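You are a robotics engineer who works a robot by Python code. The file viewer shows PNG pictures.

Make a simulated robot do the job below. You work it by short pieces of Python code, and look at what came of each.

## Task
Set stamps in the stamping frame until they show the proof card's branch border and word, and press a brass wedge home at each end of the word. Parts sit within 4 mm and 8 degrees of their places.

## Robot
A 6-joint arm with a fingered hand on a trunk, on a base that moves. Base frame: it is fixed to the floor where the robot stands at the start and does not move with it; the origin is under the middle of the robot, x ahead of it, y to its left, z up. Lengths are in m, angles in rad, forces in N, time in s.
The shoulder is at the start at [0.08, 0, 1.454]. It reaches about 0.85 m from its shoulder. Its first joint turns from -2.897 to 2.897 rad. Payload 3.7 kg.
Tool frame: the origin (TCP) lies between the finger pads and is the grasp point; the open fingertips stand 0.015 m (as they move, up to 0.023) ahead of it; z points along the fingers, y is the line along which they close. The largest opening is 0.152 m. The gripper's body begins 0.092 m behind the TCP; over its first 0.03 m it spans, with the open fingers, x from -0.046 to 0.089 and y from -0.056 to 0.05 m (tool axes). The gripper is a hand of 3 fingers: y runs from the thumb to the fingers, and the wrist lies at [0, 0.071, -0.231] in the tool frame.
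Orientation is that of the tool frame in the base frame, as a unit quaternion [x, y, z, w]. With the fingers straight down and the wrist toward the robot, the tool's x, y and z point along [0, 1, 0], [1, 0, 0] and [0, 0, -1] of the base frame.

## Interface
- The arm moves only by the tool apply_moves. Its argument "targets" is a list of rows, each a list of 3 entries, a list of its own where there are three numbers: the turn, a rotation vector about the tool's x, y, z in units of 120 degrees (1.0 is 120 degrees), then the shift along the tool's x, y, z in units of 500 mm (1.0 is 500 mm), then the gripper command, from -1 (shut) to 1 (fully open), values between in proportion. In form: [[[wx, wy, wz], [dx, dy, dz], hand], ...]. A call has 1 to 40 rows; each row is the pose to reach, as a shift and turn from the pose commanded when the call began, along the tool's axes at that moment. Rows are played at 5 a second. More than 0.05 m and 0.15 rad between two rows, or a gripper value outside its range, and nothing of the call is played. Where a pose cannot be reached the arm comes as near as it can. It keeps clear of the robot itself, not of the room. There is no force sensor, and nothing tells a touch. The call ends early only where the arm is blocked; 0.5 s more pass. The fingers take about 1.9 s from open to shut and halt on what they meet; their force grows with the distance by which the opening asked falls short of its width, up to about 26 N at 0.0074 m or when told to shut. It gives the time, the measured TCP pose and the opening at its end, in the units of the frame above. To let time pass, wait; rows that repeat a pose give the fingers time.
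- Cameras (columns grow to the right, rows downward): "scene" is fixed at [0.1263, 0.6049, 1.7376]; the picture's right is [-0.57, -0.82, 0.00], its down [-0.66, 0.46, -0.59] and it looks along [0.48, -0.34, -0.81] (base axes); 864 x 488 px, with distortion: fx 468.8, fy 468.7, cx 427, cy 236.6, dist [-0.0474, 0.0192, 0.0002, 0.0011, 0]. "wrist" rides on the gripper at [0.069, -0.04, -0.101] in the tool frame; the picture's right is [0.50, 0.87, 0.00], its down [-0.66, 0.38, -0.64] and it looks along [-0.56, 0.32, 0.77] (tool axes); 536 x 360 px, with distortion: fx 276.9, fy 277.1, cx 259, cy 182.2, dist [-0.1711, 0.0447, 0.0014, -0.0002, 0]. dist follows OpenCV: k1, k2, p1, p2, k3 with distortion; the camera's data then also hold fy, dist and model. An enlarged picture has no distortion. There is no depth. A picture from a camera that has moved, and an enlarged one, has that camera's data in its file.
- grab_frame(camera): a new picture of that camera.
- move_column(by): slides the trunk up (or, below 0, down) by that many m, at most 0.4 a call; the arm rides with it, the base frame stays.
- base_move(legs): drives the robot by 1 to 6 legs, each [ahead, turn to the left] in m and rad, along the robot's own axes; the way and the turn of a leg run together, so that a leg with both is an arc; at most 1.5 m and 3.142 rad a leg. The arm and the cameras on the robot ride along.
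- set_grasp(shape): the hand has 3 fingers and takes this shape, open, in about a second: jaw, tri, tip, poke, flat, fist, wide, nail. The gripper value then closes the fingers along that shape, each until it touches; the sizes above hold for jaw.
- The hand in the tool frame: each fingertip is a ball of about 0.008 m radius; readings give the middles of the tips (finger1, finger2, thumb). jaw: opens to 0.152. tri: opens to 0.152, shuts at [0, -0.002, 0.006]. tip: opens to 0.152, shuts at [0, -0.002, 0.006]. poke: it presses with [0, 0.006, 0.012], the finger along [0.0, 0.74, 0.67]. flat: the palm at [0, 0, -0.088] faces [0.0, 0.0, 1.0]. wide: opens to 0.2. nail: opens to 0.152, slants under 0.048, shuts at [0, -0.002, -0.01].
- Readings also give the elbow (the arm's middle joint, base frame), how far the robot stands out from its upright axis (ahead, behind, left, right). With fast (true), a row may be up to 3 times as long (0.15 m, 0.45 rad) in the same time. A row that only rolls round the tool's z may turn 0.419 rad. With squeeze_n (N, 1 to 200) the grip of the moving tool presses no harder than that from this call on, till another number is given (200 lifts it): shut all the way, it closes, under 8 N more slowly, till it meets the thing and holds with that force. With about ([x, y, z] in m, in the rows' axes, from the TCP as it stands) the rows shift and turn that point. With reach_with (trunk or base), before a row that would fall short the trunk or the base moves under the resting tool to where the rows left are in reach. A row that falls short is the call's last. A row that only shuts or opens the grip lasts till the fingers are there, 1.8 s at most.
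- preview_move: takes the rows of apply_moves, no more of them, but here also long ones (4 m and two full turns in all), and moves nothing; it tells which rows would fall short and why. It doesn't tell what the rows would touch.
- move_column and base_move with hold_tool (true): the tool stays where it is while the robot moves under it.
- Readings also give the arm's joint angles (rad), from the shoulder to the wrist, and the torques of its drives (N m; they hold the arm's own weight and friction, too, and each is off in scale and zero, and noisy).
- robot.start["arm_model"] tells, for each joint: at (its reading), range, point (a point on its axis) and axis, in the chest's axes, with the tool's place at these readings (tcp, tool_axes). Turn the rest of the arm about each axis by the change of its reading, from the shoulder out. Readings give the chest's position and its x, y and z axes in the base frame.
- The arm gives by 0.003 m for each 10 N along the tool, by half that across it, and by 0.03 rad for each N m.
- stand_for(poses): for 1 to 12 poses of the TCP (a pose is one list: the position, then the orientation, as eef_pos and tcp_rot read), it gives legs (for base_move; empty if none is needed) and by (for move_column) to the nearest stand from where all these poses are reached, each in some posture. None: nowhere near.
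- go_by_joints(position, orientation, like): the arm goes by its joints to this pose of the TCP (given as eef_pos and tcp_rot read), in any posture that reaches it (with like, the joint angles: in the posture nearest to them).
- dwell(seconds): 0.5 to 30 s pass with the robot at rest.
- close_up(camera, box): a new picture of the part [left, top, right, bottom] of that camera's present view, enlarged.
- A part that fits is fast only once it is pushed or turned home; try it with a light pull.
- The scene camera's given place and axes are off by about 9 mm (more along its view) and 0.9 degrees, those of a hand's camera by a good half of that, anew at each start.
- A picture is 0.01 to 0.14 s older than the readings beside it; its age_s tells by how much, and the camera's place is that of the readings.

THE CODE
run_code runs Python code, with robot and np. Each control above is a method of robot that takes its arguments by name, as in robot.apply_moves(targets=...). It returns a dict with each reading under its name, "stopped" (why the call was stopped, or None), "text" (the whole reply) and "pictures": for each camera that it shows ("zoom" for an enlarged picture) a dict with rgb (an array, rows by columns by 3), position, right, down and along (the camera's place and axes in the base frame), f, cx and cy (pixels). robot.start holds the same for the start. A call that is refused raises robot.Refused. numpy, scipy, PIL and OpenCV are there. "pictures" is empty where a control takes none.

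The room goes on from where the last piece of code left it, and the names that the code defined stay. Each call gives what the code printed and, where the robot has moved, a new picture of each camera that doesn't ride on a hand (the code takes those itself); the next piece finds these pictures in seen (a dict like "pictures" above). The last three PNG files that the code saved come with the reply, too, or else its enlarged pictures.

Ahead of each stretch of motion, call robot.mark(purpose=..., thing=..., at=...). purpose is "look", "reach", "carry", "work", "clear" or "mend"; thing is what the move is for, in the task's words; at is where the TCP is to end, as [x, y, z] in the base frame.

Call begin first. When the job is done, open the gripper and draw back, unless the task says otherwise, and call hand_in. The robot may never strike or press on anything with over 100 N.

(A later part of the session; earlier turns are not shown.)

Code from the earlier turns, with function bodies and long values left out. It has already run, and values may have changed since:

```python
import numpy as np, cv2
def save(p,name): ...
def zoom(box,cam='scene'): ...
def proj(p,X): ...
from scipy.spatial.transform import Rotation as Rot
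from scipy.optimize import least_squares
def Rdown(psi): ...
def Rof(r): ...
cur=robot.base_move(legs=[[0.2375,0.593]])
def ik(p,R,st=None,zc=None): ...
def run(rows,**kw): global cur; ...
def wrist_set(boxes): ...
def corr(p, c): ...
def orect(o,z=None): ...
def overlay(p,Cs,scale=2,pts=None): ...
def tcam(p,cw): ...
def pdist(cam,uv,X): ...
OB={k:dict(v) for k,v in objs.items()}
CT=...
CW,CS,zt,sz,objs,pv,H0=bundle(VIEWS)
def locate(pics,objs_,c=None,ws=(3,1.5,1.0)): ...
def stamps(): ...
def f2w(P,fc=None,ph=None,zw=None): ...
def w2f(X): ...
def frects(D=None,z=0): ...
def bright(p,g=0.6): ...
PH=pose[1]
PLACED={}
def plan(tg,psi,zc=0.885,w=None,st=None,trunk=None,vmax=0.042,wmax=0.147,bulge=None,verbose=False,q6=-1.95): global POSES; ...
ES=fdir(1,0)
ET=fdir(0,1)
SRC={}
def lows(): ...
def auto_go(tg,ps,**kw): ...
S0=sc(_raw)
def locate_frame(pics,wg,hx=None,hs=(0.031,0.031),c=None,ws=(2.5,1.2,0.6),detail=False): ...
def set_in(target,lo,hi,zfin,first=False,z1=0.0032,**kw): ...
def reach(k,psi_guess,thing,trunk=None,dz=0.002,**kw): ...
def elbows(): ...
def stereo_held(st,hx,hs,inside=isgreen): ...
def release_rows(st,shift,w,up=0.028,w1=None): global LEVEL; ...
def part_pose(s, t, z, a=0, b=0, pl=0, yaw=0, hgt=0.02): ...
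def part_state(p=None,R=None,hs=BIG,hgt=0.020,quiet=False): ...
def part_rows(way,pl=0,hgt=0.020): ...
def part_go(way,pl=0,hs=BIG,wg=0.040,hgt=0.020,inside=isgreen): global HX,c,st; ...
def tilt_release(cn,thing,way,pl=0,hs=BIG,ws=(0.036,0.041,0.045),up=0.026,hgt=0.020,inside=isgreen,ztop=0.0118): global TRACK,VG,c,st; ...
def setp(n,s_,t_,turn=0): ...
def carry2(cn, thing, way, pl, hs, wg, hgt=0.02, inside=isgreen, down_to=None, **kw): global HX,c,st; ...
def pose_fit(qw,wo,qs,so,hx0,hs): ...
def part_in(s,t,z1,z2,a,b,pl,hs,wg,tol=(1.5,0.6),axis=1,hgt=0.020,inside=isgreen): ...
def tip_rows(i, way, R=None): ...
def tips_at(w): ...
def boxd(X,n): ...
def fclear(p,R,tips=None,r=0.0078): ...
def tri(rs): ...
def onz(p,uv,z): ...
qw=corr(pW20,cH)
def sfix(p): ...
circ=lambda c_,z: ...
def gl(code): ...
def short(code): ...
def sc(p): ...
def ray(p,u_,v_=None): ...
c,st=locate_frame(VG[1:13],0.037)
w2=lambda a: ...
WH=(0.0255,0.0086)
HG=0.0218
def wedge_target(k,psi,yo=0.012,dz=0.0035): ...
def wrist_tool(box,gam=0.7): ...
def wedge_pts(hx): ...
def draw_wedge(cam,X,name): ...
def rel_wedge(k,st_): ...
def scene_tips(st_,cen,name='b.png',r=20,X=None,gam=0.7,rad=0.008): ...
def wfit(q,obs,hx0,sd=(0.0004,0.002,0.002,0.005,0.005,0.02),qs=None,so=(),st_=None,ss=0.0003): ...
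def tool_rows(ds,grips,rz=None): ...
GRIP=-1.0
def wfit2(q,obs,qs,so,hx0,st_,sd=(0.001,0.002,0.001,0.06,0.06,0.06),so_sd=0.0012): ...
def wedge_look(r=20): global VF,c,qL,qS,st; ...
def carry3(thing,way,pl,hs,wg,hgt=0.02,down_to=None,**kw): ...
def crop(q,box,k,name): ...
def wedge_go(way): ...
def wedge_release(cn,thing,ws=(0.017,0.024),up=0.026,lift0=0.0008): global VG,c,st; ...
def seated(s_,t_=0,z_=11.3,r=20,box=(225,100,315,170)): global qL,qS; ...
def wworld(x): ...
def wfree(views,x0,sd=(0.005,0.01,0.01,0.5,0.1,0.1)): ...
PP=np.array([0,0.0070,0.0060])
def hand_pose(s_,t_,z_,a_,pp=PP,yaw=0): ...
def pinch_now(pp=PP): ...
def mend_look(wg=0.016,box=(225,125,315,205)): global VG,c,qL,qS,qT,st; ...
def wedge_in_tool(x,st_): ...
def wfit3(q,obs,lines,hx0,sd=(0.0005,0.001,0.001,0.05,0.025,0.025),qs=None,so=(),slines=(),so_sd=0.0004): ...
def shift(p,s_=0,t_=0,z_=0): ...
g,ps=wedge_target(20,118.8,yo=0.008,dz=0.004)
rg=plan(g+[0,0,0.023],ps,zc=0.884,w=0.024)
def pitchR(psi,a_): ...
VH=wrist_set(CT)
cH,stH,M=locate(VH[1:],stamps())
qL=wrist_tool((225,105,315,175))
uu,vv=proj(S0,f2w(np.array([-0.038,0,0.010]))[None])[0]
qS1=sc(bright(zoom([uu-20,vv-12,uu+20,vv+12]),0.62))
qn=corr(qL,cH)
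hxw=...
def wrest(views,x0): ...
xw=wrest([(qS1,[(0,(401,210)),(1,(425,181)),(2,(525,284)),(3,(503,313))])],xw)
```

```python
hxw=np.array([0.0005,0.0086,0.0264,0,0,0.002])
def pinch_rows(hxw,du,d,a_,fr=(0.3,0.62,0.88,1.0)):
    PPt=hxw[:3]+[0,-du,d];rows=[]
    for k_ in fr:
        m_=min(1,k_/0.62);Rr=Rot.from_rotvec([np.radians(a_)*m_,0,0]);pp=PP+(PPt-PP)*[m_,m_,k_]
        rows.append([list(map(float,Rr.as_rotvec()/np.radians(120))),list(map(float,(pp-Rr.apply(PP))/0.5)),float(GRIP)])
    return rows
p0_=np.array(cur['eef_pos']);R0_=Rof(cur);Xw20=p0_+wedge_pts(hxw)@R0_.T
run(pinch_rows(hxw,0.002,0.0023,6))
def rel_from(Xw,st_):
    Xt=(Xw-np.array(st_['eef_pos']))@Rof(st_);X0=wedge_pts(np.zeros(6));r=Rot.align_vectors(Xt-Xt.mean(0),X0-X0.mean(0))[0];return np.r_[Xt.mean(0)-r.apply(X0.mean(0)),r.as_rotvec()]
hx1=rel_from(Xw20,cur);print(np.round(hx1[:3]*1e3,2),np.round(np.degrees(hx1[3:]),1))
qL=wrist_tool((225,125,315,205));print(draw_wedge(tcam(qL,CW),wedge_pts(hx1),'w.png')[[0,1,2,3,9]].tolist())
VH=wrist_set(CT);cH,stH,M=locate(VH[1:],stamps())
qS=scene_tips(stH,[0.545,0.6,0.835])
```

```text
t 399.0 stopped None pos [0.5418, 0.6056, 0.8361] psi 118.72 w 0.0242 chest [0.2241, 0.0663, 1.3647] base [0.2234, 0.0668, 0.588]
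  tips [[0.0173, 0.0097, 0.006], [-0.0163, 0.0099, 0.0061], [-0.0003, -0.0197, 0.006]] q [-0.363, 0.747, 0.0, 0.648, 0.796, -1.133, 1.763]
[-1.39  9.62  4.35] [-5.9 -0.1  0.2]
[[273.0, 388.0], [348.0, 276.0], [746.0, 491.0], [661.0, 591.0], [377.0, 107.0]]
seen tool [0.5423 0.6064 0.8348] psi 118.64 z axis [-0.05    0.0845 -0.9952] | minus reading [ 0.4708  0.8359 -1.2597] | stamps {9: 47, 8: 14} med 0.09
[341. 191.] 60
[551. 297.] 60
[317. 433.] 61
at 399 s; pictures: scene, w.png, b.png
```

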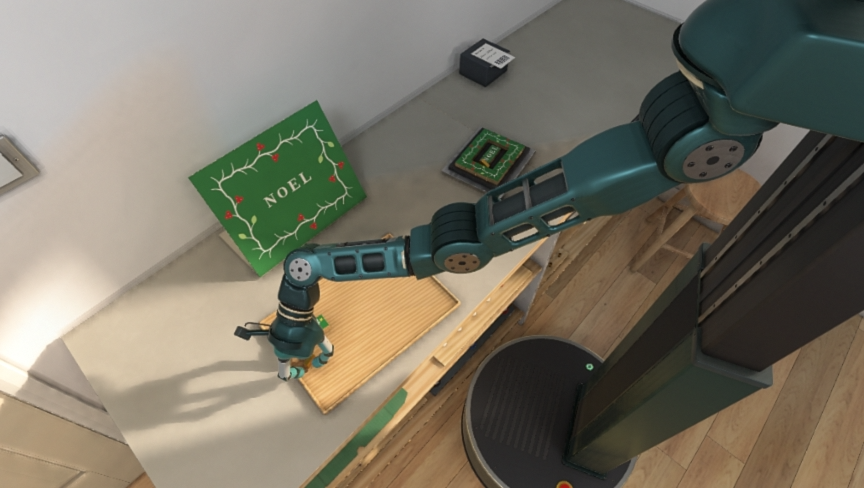

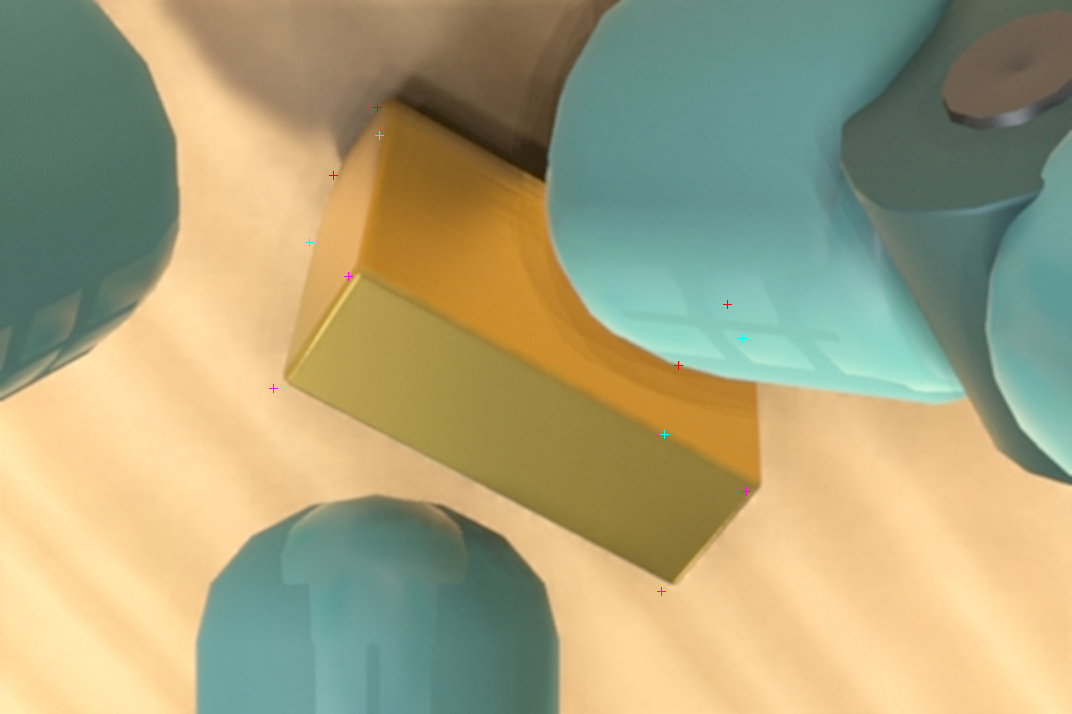

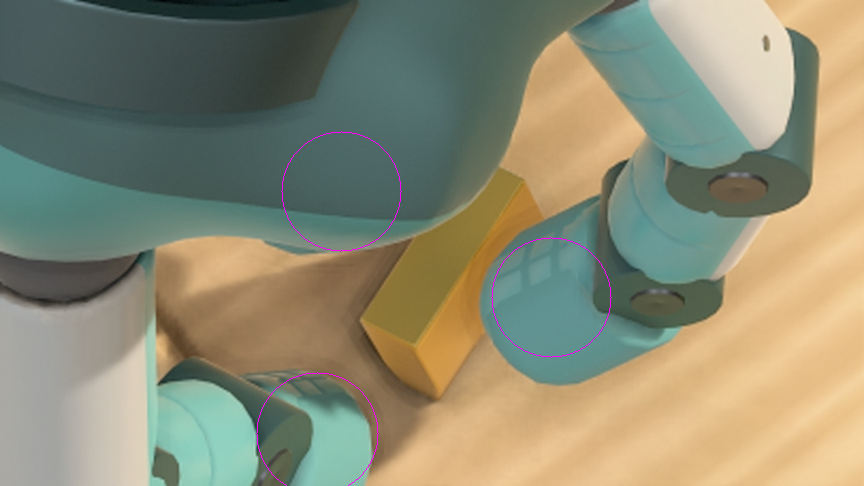

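```python
Xw20b=np.array([onz(qn,(257,381),0.8307),onz(qn,(333,259),0.8307)])
print(np.round((Xw20b-np.array(stH['eef_pos']))@Rof(stH)*1e3,2))
ob_=[(0,(285,379)),(1,(360,271)),(2,(761,487)),(3,(675,585)),(9,(390,99))]
hx2=wfit(qL,ob_,hx1,sd=(0.003,0.003,0.003,0.005,0.005,0.02));print(np.round(wedge_pts(hx2)[:4]*1e3,2))
hx2=wfit(qL,ob_[:4],hx1,sd=(0.003,0.003,0.003,0.005,0.005,0.02))
hx2=wfit(qL,ob_,np.r_[-0.0002,hx1[1:]],sd=(0.0004,0.003,0.003,0.005,0.005,0.02))
print('depth at pinch',(PP[2]-(hx2[2]+(PP[1]-hx2[1])*np.tan(hx2[3])))*1e3)
```

```text
[[-4.34 -3.1   4.48]
 [ 4.21 -3.1   4.45]]
wedge in tool mm [-0.37  9.89  3.96] deg [-5.93  0.03  0.23] max res 0.9
[[-4.62 -2.81  5.28]
 [ 3.98 -2.78  5.28]
 [ 3.88 22.59  2.64]
 [-4.72 22.55  2.65]]
wedge in tool mm [-0.4   9.89  3.98] deg [-5.9  -0.02  0.19] max res 0.8
wedge in tool mm [-0.3   9.84  3.84] deg [-5.93  0.02  0.23] max res 0.9
depth at pinch 1.862080413376049
at 399 s; pictures: none, as the robot has not moved
```

```python
up_=Rof(cur).T@np.array([0,0,1.])
ds=[-0.0008*up_,-0.0008*up_,-0.0008*up_]+[h_*up_ for h_ in (0.004,0.012,0.020,0.026)]
run(tool_rows(ds,[GRIP]+[-1.0]*6),squeeze_n=8);GRIP=-1.0;HELD=(20,OB.pop(20))
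hx1=hx2+[0,0,-0.0015,0,0,0]
qL=wrist_tool((225,125,315,205));print(draw_wedge(tcam(qL,CW),wedge_pts(hx1),'w.png')[[0,1,2,3,9]].tolist())
qS=scene_tips(cur,np.array(cur['eef_pos'])-[0,0.004,0.010],X=np.array(cur['eef_pos'])+wedge_pts(hx1)@Rof(cur).T)
```

```text
t 401.9 stopped None pos [0.5417, 0.6056, 0.8595] psi 118.61 w 0.0074 chest [0.2243, 0.0661, 1.3647] base [0.2234, 0.0668, 0.588]
  tips [[0.01, 0.0063, 0.0059], [-0.0113, 0.0057, 0.0051], [0.0004, -0.01, 0.0045]] q [-0.363, 0.71, 0.0, 0.815, 0.757, -1.227, 1.864]
[[284.0, 398.0], [361.0, 284.0], [764.0, 503.0], [677.0, 604.0], [389.0, 112.0]]
[361. 180.] 61
[493. 250.] 62
[345. 311.] 62
[[408. 278.]
 [353. 249.]
 [467.  81.]
 [521. 109.]]
at 402 s; pictures: scene, w.png, b.png
```

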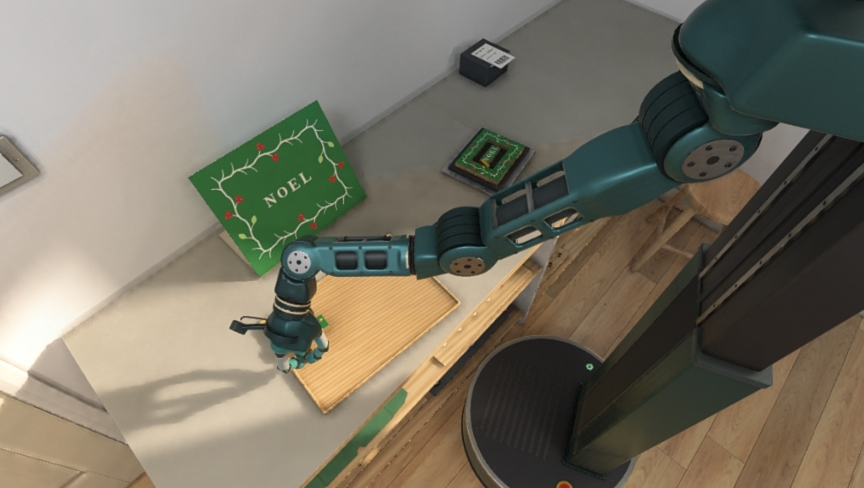

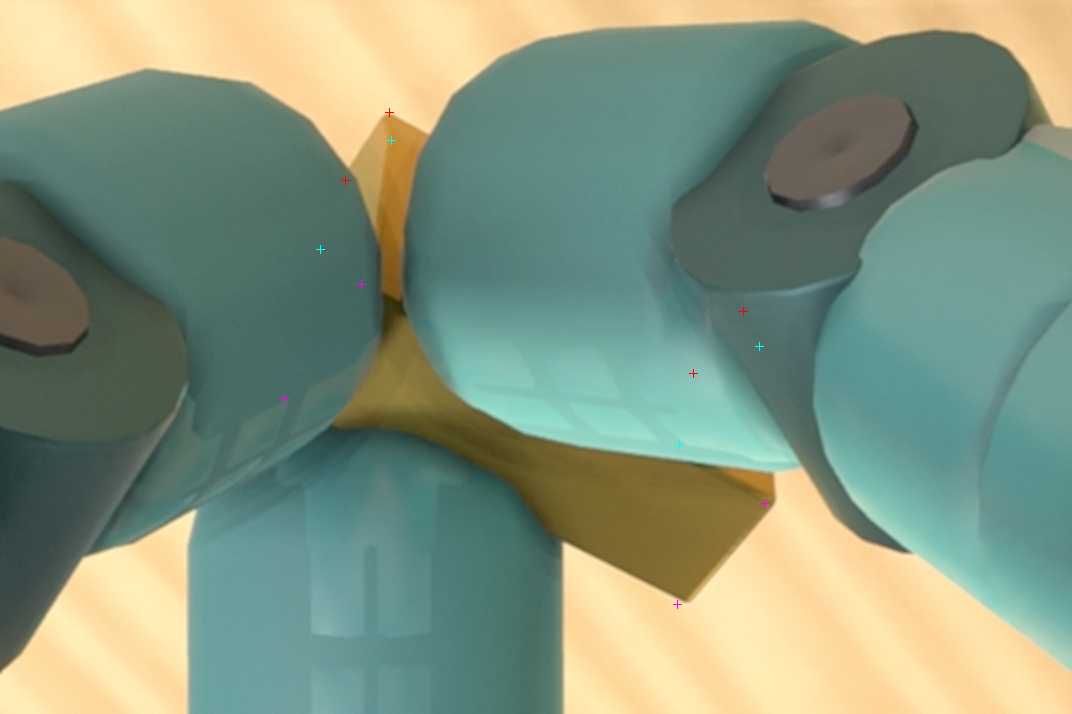

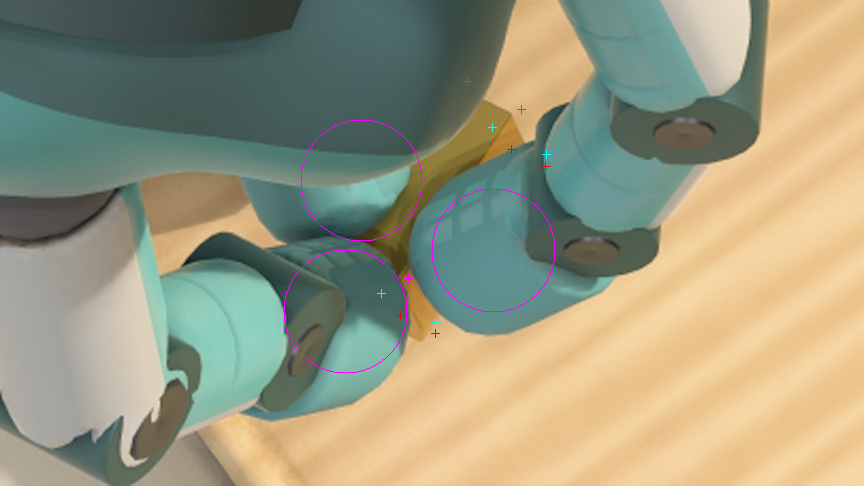

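```python
HX=wfit3(qL,[(2,(776,501)),(3,(688,602)),(9,(388,113))],[((1,2),(384,293)),((0,3),(563,540))],hx1,sd=(0.0005,0.001,0.001,0.05,0.025,0.025))
print('depth at pinch',(0.0055-(HX[2]+(0.006-HX[1])*np.tan(HX[3])))*1e3)
MOVING=set()
carry3('brass wedge for the right end',(39.8,0,19),0,WH,0.008,hgt=HG)
wedge_look()
```

```text
wedge in tool mm [ 0.04 10.44  2.22] deg [-4.12 -0.7   0.63] max res 0.7
depth at pinch 2.9640751923138358
turn -96 bulge 0.00 max lean 0 (end need 0) step 0.043 0.096 rows 22 maxD 0.581 qmin [-0.38  0.24  0.83  0.54 -1.59  1.9 ] qmax [ 1.06  0.72  1.77  0.72 -1.19  2.28] maxdq 0.22
t 406.8 stopped None pos [0.8033, -0.0935, 0.864] psi 22.18 w 0.0059 chest [0.2241, 0.0661, 1.3645] base [0.2234, 0.0668, 0.588]
  tips [[0.01, 0.0063, 0.0059], [-0.01, 0.006, 0.0063], [0.0004, -0.01, 0.0045]] q [1.061, 0.674, 0.0, 0.93, 0.56, -1.166, 2.168]
edges oT:57(0.1) oRf:66(-2.1) | B2:23(0.2) L1:2(0.9) T2:4(1.7) T3:40(1.0) L2:2(1.1) R1:18(2.6) R2:40(0.6) TR:39(0.8)
seen tool [ 0.8036 -0.0923  0.8604] psi 22.24 z axis [-0.      0.0011 -1.    ] | minus reading [ 0.31  1.15 -3.62] sd [1.39 1.3  1.25 0.22 0.22 0.11]
wrist [[776.0, 501.0], [688.0, 602.0], [388.0, 113.0]]
scene [[362.0, 179.0], [384.0, 152.0], [510.0, 198.0], [488.0, 225.0], [357.0, 247.0], [379.0, 220.0], [504.0, 266.0], [482.0, 293.0], [359.0, 268.0], [373.0, 250.0], [498.0, 297.0], [483.0, 314.0]]
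bottom [38.2   0.78 13.51] far up -4.1 right up -0.7 turn -0.0 
  corners [[33.9, 13.5, 12.6], [42.5, 13.5, 12.5], [42.5, -11.9, 14.4], [33.9, -11.9, 14.5]] 
  tips low {'f1': [48.4, 6.6, 24.1], 'f2': [28.4, 6.7, 23.7], 'th': [38.6, 22.8, 25.5]}
{'f1': ('R2', np.float64(12.0)), 'f2': ('L', np.float64(11.6)), 'th': ('T3', np.float64(15.4))}
at 407 s; pictures: scene, w.png, b.png
```

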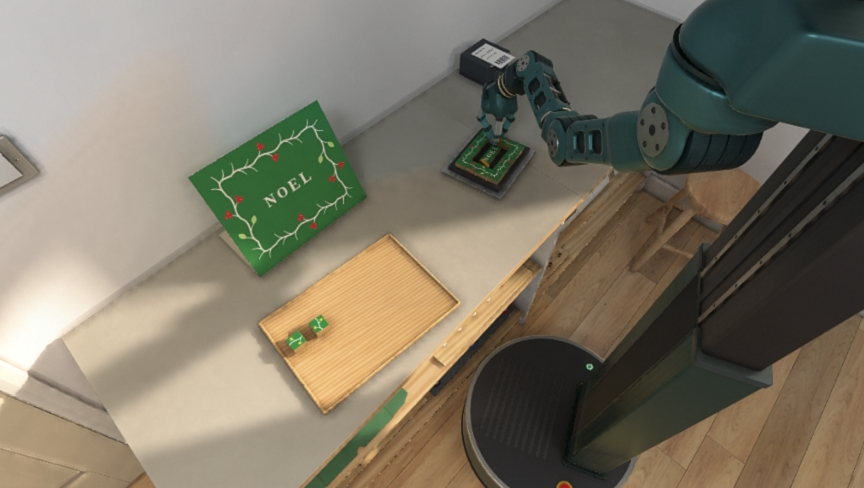

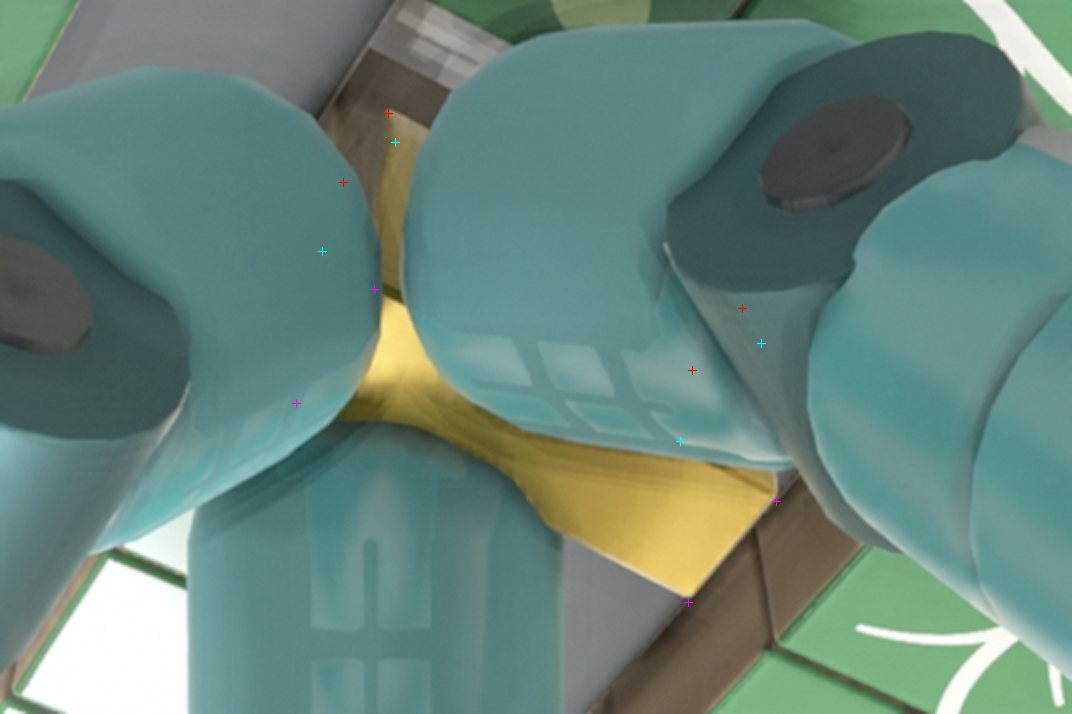

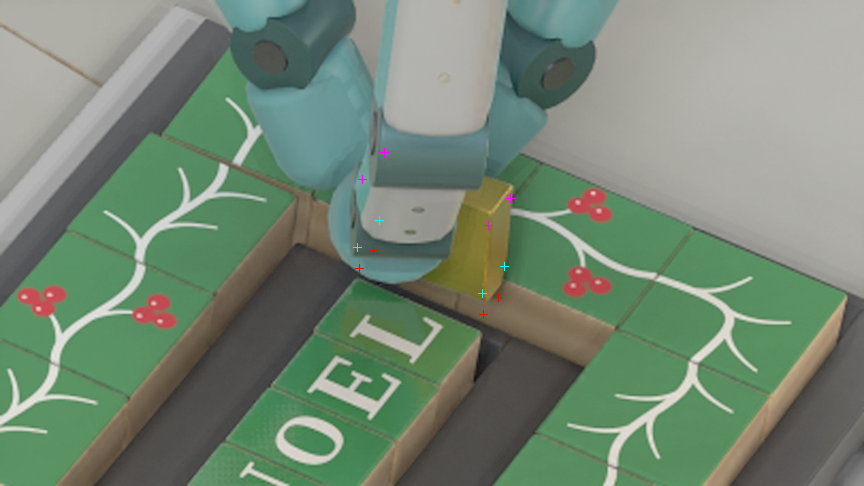

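```python
def show_loc(name='a.png'):
    q=corr(dict(VF[0]),c);q=bright(q,0.7);k_=2
    q2=corr(wrist_tool((60,0,470,275)),c)
    save(overlay(q2,[orect(o,o['z']) for o in PLACED.values()]+[f2w(r) for r in frects().values()],1),name)
show_loc()
short(locate_frame.__code__) if False else print(SRC['locate_frame'])
```

```text
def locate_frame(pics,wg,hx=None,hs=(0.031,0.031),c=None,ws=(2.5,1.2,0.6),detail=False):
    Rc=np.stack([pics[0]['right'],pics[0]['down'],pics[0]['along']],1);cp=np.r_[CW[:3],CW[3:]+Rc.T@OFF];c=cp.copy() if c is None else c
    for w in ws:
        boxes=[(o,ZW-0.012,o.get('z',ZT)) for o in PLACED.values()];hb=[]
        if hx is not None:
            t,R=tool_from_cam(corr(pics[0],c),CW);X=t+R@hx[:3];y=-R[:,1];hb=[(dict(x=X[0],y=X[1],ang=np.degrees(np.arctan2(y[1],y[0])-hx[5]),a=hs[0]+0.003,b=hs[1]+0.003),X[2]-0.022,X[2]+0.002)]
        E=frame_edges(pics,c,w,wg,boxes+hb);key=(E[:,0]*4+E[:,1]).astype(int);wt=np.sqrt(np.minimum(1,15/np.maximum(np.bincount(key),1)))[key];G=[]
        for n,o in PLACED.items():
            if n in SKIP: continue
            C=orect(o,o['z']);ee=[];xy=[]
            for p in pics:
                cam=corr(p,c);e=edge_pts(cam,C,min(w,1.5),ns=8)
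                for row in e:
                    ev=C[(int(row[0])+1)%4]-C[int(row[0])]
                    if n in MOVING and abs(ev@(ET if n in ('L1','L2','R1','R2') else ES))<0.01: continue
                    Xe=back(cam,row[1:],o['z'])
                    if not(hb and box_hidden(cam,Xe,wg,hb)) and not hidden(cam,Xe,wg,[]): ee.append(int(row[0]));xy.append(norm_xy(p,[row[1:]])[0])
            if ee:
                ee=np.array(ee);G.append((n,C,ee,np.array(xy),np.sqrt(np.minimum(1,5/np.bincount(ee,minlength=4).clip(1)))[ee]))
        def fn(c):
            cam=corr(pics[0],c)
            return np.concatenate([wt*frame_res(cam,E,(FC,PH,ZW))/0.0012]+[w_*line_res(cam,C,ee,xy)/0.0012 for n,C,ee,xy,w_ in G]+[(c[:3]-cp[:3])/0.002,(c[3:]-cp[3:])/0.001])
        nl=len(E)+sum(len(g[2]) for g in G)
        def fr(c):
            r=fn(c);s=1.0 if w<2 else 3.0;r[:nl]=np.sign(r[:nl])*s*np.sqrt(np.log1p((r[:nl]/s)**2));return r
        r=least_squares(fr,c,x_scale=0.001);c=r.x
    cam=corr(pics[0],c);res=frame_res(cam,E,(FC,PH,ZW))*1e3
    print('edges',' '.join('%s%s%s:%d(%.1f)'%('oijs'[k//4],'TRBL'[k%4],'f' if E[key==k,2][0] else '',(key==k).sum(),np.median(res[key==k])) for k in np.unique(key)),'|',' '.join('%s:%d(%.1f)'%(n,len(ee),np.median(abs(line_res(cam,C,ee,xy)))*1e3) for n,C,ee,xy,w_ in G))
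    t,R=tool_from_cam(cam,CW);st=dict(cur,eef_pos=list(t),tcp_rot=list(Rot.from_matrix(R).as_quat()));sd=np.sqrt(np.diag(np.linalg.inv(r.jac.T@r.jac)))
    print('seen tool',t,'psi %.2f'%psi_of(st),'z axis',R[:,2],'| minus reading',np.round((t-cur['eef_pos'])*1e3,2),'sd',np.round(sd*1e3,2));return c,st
at 407 s; pictures: a.png
```

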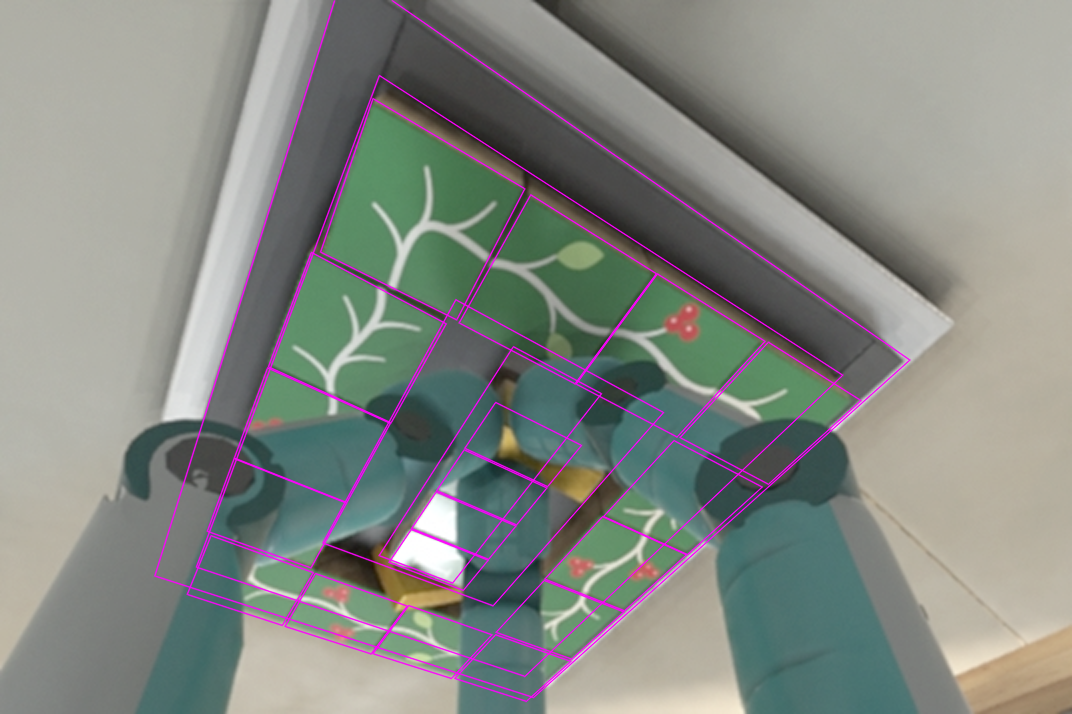

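```python
cs_=crop(qS,(420,150,570,330),4,'b.png');cw_=crop(qL,(290,0,490,170),4,'a.png')
def wfix(obs,lines,so,slines=(),sd=(0.0003,0.0005,0.0005,0.02,0.015,0.015),lam=0.002):
    global HX,st
    cam=tcam(qL,CW);hx0=HX.copy();R_=Rof(st);rw=R_@(HX[:3]-np.array(cam['position']));rw/=np.linalg.norm(rw)
    def ld(cm,X,i,j,uv):
        a,b=proj(cm,X[[i,j]]);d=(b-a)/np.linalg.norm(b-a);e=np.array(uv)-a;return d[0]*e[1]-d[1]*e[0]
    def fn(x):
        X=wedge_pts(x[:6]);r=[(proj(cam,X[[i]])[0]-uv)/2.0 for i,uv in obs]+[[ld(cam,X,i,j,uv)/2.0] for (i,j),uv in lines]
        Xw=np.array(st['eef_pos'])+x[6:]+X@R_.T;r+=[(proj(qS,Xw[[i]])[0]-uv)/1.0 for i,uv in so]+[[ld(qS,Xw,i,j,uv)/1.0] for (i,j),uv in slines]
        al=x[6:]@rw;return np.concatenate(r+[(x[:6]-hx0)/np.array(sd),[al/lam],(x[6:]-al*rw)/0.0004])
    r=least_squares(fn,np.r_[hx0,0,0,0],x_scale=0.001);HX=r.x[:6];st=dict(st,eef_pos=list(np.array(st['eef_pos'])+r.x[6:]))
    print('wedge in tool mm',np.round(HX[:3]*1e3,2),'deg',np.round(np.degrees(HX[3:6]),2),'hand moved',np.round(np.array([r.x[6:]@ES,r.x[6:]@ET,r.x[8]])*1e3,2),'max res %.1f'%abs(r.fun).max(),'minus reading',np.round((np.array(st['eef_pos'])-cur['eef_pos'])*1e3,2))
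    part_state(hs=WH,hgt=HG);print(fclear(np.array(st['eef_pos']),Rof(st),r=0.008))
```

```text
at 407 s; pictures: b.png, a.png
```

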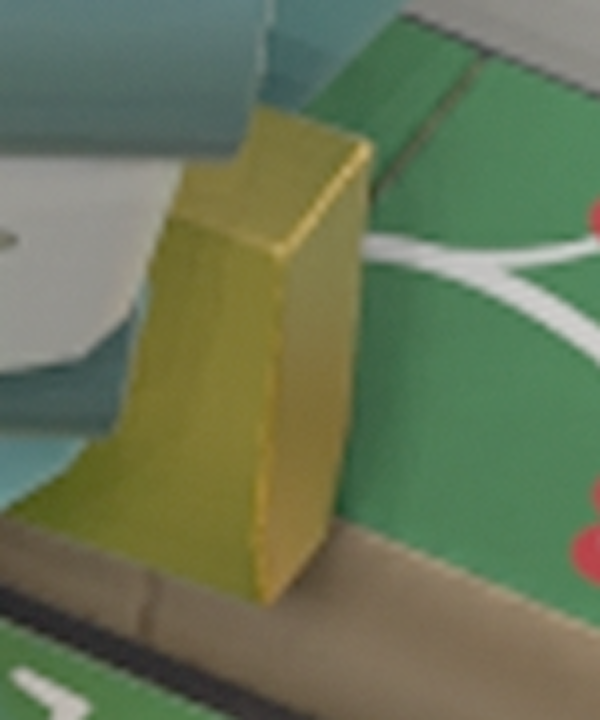

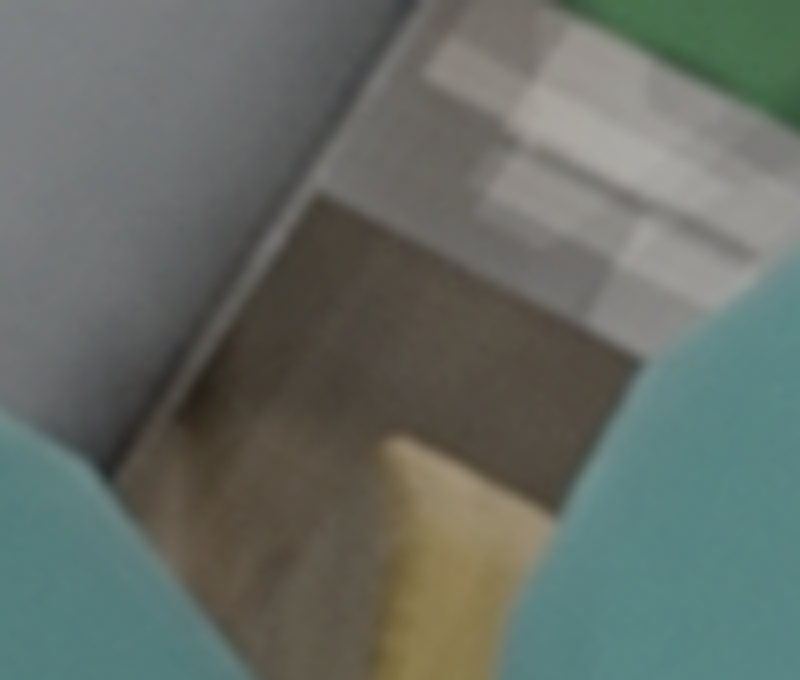

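```python
import inspect
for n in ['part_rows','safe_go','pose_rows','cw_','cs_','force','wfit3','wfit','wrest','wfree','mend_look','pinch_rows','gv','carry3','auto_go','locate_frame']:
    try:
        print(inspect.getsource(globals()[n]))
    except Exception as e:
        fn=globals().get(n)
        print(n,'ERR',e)
wfix([(2,(777,497)),(3,(690,599)),(9,cw_(397,433))],[],[(2,cs_(374,146)),(3,cs_(280,252)),(11,cs_(266,605)),(10,cs_(332,535))])
print(draw_wedge(tcam(qL,CW),wedge_pts(HX),'w.png')[[2,3,9]].tolist())
Xw=np.array(st['eef_pos'])+wedge_pts(HX)@Rof(st).T
print(draw_wedge(qS,Xw,'b.png').tolist())
print(xw, PP)
```

```text
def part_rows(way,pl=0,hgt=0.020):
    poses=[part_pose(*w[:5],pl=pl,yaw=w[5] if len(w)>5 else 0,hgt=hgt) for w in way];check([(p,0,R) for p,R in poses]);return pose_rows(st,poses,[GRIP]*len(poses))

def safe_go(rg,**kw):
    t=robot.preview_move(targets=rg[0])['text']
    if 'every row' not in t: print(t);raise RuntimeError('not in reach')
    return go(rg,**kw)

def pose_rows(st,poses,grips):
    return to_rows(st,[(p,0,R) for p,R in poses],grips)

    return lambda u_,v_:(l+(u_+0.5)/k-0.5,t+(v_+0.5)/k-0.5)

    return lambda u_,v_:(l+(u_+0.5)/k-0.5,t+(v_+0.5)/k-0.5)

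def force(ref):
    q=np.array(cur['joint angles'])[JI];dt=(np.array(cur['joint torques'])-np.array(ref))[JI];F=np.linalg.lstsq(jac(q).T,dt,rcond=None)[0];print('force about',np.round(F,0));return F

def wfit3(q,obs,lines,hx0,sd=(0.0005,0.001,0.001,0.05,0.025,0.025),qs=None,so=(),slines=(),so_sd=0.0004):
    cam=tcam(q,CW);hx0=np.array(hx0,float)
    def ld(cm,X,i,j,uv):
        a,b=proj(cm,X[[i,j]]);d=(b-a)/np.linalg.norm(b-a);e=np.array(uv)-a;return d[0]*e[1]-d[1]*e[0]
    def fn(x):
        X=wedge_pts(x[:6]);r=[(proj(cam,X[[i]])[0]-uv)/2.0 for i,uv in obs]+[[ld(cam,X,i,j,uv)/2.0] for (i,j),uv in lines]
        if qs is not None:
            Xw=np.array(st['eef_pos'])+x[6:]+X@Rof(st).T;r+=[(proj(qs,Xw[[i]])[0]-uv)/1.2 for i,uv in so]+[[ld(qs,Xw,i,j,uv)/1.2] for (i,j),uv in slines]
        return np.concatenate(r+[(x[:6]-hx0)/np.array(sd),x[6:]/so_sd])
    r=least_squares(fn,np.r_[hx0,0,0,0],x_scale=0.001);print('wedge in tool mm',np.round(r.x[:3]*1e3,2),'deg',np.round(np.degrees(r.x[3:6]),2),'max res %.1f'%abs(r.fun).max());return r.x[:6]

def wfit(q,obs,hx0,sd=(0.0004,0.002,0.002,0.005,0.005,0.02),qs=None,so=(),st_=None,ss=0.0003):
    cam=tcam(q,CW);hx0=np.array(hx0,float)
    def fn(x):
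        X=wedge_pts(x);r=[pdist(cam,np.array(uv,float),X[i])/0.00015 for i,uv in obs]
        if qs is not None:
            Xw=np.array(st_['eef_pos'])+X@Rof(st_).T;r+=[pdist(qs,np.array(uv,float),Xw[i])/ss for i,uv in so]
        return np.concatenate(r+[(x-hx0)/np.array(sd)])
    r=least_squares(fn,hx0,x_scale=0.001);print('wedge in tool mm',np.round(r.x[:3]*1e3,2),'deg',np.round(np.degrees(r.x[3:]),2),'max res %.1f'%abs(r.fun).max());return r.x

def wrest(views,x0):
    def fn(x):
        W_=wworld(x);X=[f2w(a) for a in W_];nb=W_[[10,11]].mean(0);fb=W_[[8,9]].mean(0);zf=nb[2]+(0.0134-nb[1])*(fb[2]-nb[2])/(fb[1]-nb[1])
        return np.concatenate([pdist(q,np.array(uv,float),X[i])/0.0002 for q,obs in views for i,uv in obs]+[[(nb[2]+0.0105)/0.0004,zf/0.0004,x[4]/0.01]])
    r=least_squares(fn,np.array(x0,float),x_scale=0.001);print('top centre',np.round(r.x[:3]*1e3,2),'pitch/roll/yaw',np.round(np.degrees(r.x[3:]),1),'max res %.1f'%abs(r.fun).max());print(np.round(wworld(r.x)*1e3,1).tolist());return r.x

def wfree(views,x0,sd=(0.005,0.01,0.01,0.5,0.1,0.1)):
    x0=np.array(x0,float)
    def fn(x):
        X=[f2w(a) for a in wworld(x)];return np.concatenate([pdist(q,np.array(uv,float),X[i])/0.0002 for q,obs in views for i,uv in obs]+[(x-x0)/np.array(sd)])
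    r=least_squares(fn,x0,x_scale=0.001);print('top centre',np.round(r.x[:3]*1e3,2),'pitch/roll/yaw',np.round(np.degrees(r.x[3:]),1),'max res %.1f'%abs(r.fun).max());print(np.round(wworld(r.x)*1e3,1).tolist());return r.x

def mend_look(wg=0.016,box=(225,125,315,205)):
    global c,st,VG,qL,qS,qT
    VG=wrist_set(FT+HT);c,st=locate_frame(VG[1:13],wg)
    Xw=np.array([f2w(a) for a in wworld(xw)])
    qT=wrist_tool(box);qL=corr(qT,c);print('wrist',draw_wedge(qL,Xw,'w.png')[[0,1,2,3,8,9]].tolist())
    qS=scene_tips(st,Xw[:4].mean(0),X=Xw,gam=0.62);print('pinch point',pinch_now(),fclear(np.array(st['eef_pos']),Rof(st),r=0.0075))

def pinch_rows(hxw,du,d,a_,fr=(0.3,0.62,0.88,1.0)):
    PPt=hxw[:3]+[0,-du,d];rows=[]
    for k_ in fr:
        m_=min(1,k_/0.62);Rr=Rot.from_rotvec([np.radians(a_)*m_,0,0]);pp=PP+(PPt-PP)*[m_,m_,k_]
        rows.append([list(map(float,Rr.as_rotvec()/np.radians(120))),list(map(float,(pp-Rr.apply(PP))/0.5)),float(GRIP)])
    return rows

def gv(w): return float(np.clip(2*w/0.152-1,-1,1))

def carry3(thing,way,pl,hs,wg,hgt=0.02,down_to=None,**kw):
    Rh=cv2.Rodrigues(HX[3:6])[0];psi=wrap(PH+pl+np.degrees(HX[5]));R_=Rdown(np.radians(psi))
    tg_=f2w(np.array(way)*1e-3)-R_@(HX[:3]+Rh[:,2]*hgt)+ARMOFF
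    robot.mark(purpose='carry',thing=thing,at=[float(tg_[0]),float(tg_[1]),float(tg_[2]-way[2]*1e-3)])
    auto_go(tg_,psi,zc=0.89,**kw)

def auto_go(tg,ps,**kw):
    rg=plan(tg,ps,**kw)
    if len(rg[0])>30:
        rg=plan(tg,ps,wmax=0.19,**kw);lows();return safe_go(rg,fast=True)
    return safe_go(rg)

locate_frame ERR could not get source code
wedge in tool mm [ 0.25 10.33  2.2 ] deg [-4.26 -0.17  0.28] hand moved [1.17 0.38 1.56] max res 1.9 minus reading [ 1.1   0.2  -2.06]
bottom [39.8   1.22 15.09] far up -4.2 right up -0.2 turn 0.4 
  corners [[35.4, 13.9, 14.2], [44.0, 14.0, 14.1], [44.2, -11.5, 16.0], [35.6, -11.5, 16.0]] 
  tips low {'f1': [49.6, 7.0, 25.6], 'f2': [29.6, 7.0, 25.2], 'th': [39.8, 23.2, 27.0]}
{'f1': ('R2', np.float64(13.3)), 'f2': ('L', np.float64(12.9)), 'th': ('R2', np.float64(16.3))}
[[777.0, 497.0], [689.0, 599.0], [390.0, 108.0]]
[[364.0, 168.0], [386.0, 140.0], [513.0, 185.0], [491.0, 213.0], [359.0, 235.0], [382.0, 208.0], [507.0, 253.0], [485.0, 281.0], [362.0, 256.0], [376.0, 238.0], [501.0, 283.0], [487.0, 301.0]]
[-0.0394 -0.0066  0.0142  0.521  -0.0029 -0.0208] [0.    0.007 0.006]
at 407 s; pictures: w.png, b.png
```

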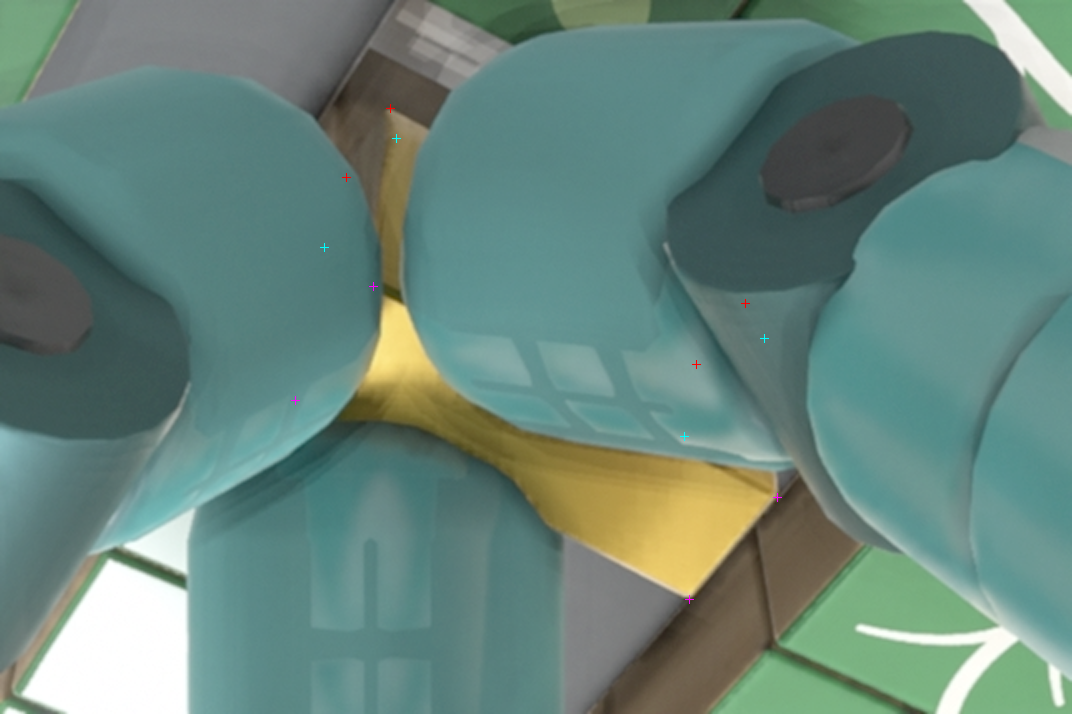

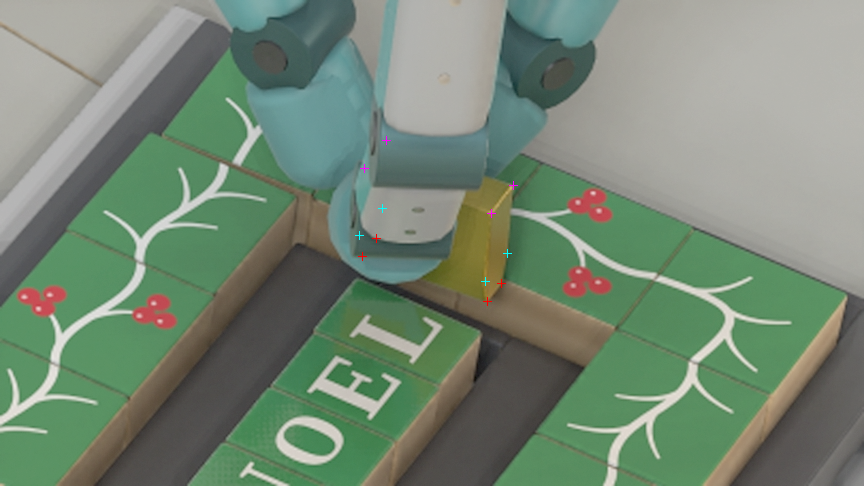

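```python
for w in [(39.6,-0.8,1.0,-9,0),(39.6,-0.8,0.5,-9,0),(39.6,-0.8,0.5,-12,0),(39.6,-0.8,0.8,-6,0)]:
    p_,R_=part_pose(*w,pl=0,yaw=0,hgt=HG);part_state(p_,R_,hs=WH,hgt=HG);print(fclear(p_,R_,r=0.0078))
print(cur['fingertips'],cur.get('gripper_opening'),[k for k in cur.keys()])
```

```text
bottom [39.6 -0.8  1. ] far up -9.0 right up -0.0 turn 0.0 
  corners [[35.3, 11.8, -1.0], [43.9, 11.8, -1.0], [43.9, -13.4, 3.0], [35.3, -13.4, 3.0]] 
  tips low {'f1': [49.3, 6.4, 11.0], 'f2': [29.3, 6.5, 10.6], 'th': [39.7, 22.7, 11.1]}
{'f1': ('R2', np.float64(-1.1)), 'f2': ('L', np.float64(-1.5)), 'th': ('R2', np.float64(3.1))}
bottom [39.6 -0.8  0.5] far up -9.0 right up -0.0 turn 0.0 
  corners [[35.3, 11.8, -1.5], [43.9, 11.8, -1.5], [43.9, -13.4, 2.5], [35.3, -13.4, 2.5]] 
  tips low {'f1': [49.3, 6.4, 10.5], 'f2': [29.3, 6.5, 10.1], 'th': [39.7, 22.7, 10.6]}
{'f1': ('R2', np.float64(-1.6)), 'f2': ('L', np.float64(-2.0)), 'th': ('R2', np.float64(2.8))}
bottom [39.6 -0.8  0.5] far up -12.0 right up 0.0 turn 0.0 
  corners [[35.3, 11.7, -2.2], [43.9, 11.7, -2.2], [43.9, -13.3, 3.2], [35.3, -13.3, 3.2]] 
  tips low {'f1': [49.3, 7.3, 10.1], 'f2': [29.3, 7.4, 9.7], 'th': [39.7, 23.6, 9.3]}
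{'f1': ('R2', np.float64(-2.0)), 'f2': ('L', np.float64(-2.4)), 'th': ('T3', np.float64(2.0))}
bottom [39.6 -0.8  0.8] far up -6.0 right up 0.0 turn 0.0 
  corners [[35.3, 11.9, -0.5], [43.9, 11.9, -0.5], [43.9, -13.5, 2.1], [35.3, -13.5, 2.1]] 
  tips low {'f1': [49.3, 5.4, 11.2], 'f2': [29.3, 5.6, 10.7], 'th': [39.7, 21.7, 12.1]}
{'f1': ('R2', np.float64(-0.9)), 'f2': ('L', np.float64(-1.4)), 'th': ('R2', np.float64(3.8))}
[[0.01, 0.0063, 0.0059], [-0.01, 0.006, 0.0063], [0.0004, -0.01, 0.0045]] None ['stopped', 'text', 'clock', 'eef_pos', 'tcp_rot', 'grip_width', 'shape', 'fingertips', 'joint angles', 'joint torques', 'elbow', "joints allow a turn about the tool's z of", 'trunk travel left (down, up)', 'robot x, y, heading', 'stands out', 'chest position', 'chest axes', 'pictures']
at 407 s; pictures: none, as the robot has not moved
```

```python
p_,R_=part_pose(39.7,0.3,1.0,-9,0,hgt=HG)
robot.mark(purpose='carry',thing='right brass wedge',at=list(map(float,p_)))
tq0=cur['joint torques']
wedge_go([(39.8,0.3,11.0,-6.5,0),(39.8,-0.2,7.0,-8.5,0),(39.7,-0.3,4.6,-9,0),(39.7,-0.3,3.8,-9,0)])
```

```text
rows 4 maxD 0.587 qmin [ 1.03  0.7   0.76  0.49 -1.14  2.18] qmax [ 1.04  0.75  0.86  0.52 -1.11  2.18] maxdq 0.07
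t 408.1 stopped None pos [0.8044, -0.0939, 0.8538] psi 22.10 w 0.007 chest [0.2241, 0.0663, 1.3645] base [0.2234, 0.0668, 0.588]
  tips [[0.01, 0.0063, 0.0059], [-0.01, 0.006, 0.0063], [0.0004, -0.01, 0.0045]] q [1.033, 0.744, 0.0, 0.771, 0.496, -1.124, 2.178]
edges oT:41(0.3) oRf:62(-0.9) | B2:1(0.3) L1:4(2.8) T3:33(1.7) L2:1(3.4) R1:13(3.9) R2:24(4.6) TR:32(0.7)
seen tool [ 0.8037 -0.0922  0.8488] psi 22.37 z axis [-0.0718 -0.0291 -0.997 ] | minus reading [-0.72  1.7  -4.97] sd [1.49 1.42 1.32 0.23 0.23 0.15]
wrist [[777.0, 497.0], [689.0, 599.0], [390.0, 108.0]]
scene [[357.0, 184.0], [379.0, 157.0], [505.0, 193.0], [483.0, 221.0], [359.0, 253.0], [381.0, 225.0], [506.0, 262.0], [484.0, 290.0], [363.0, 274.0], [377.0, 256.0], [502.0, 293.0], [488.0, 311.0]]
bottom [38.58 -0.87  2.97] far up -8.7 right up -0.1 turn 0.5 
  corners [[34.2, 11.7, 1.1], [42.8, 11.8, 1.0], [43.0, -13.4, 4.9], [34.4, -13.5, 4.9]] 
  tips low {'f1': [48.3, 6.3, 13.0], 'f2': [28.3, 6.3, 12.6], 'th': [38.5, 22.5, 13.2]}
{'f1': ('R2', np.float64(0.9)), 'f2': ('L', np.float64(0.5)), 'th': ('R2', np.float64(5.4))}
force about [-2.  0.  1.]
at 408 s; pictures: scene, w.png, b.png
```

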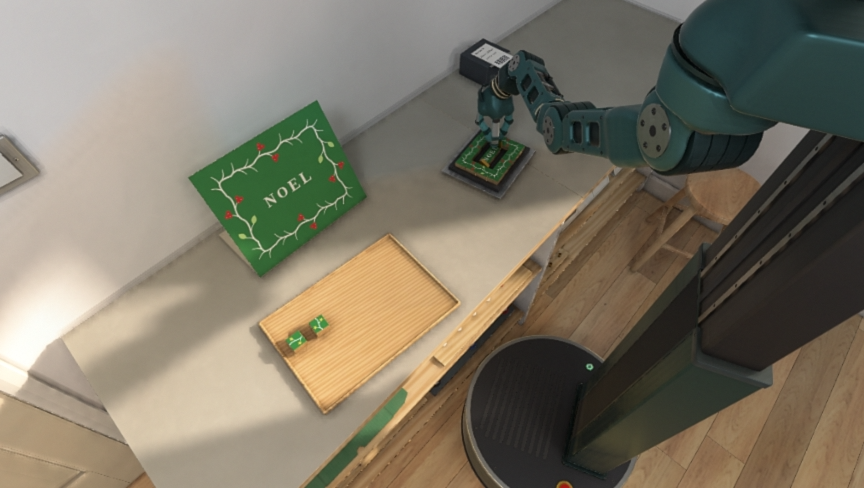

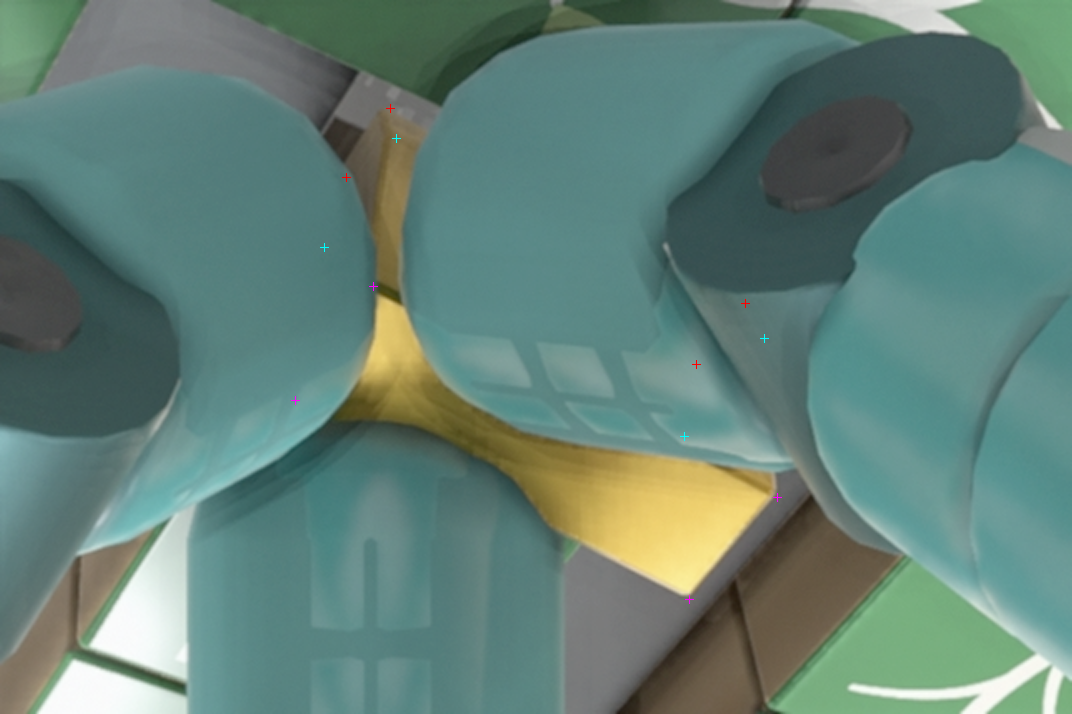

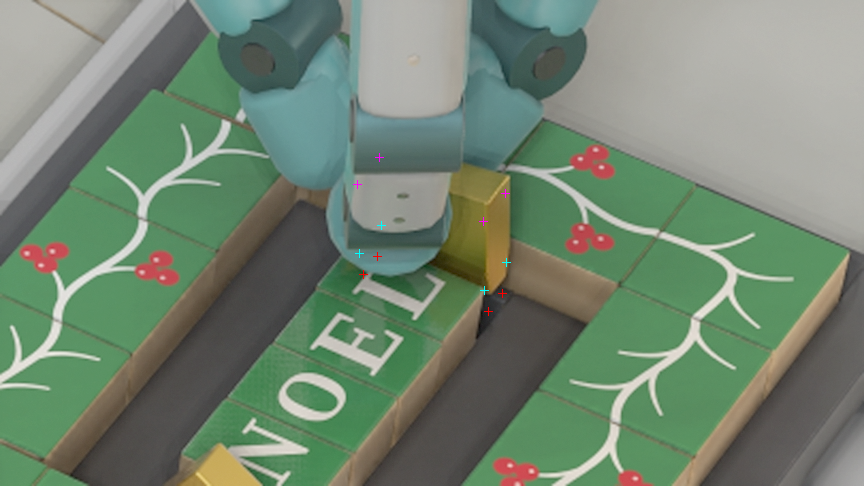

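```python
from PIL import Image
im=Image.fromarray(np.array(qS['rgb']).astype(np.uint8));im.save('b0.png')
cs_=crop('b0.png',(420,150,560,330),4,'cb.png') if False else None
```

```text
at 408 s; pictures: b0.png
```

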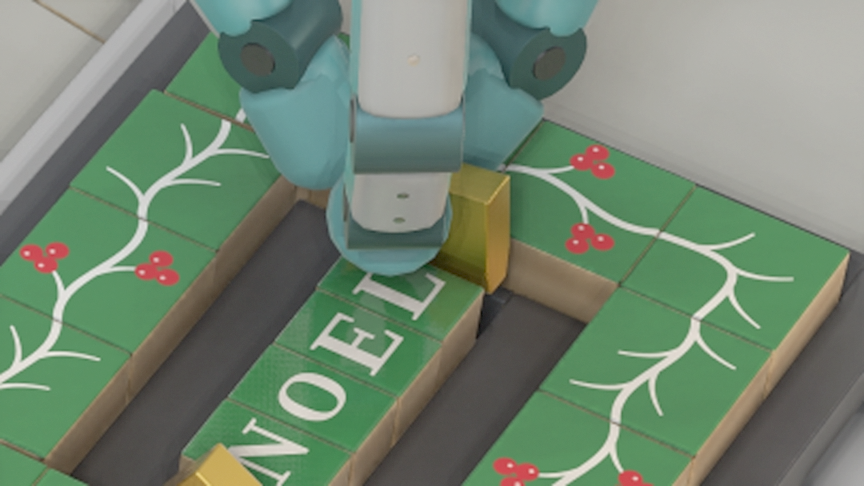

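```python
cs_=crop(qS,(420,150,560,345),4,'cb.png');cw_=crop(qL,(300,40,480,320),3,'cw.png')
```

```text
at 408 s; pictures: cb.png, cw.png
```

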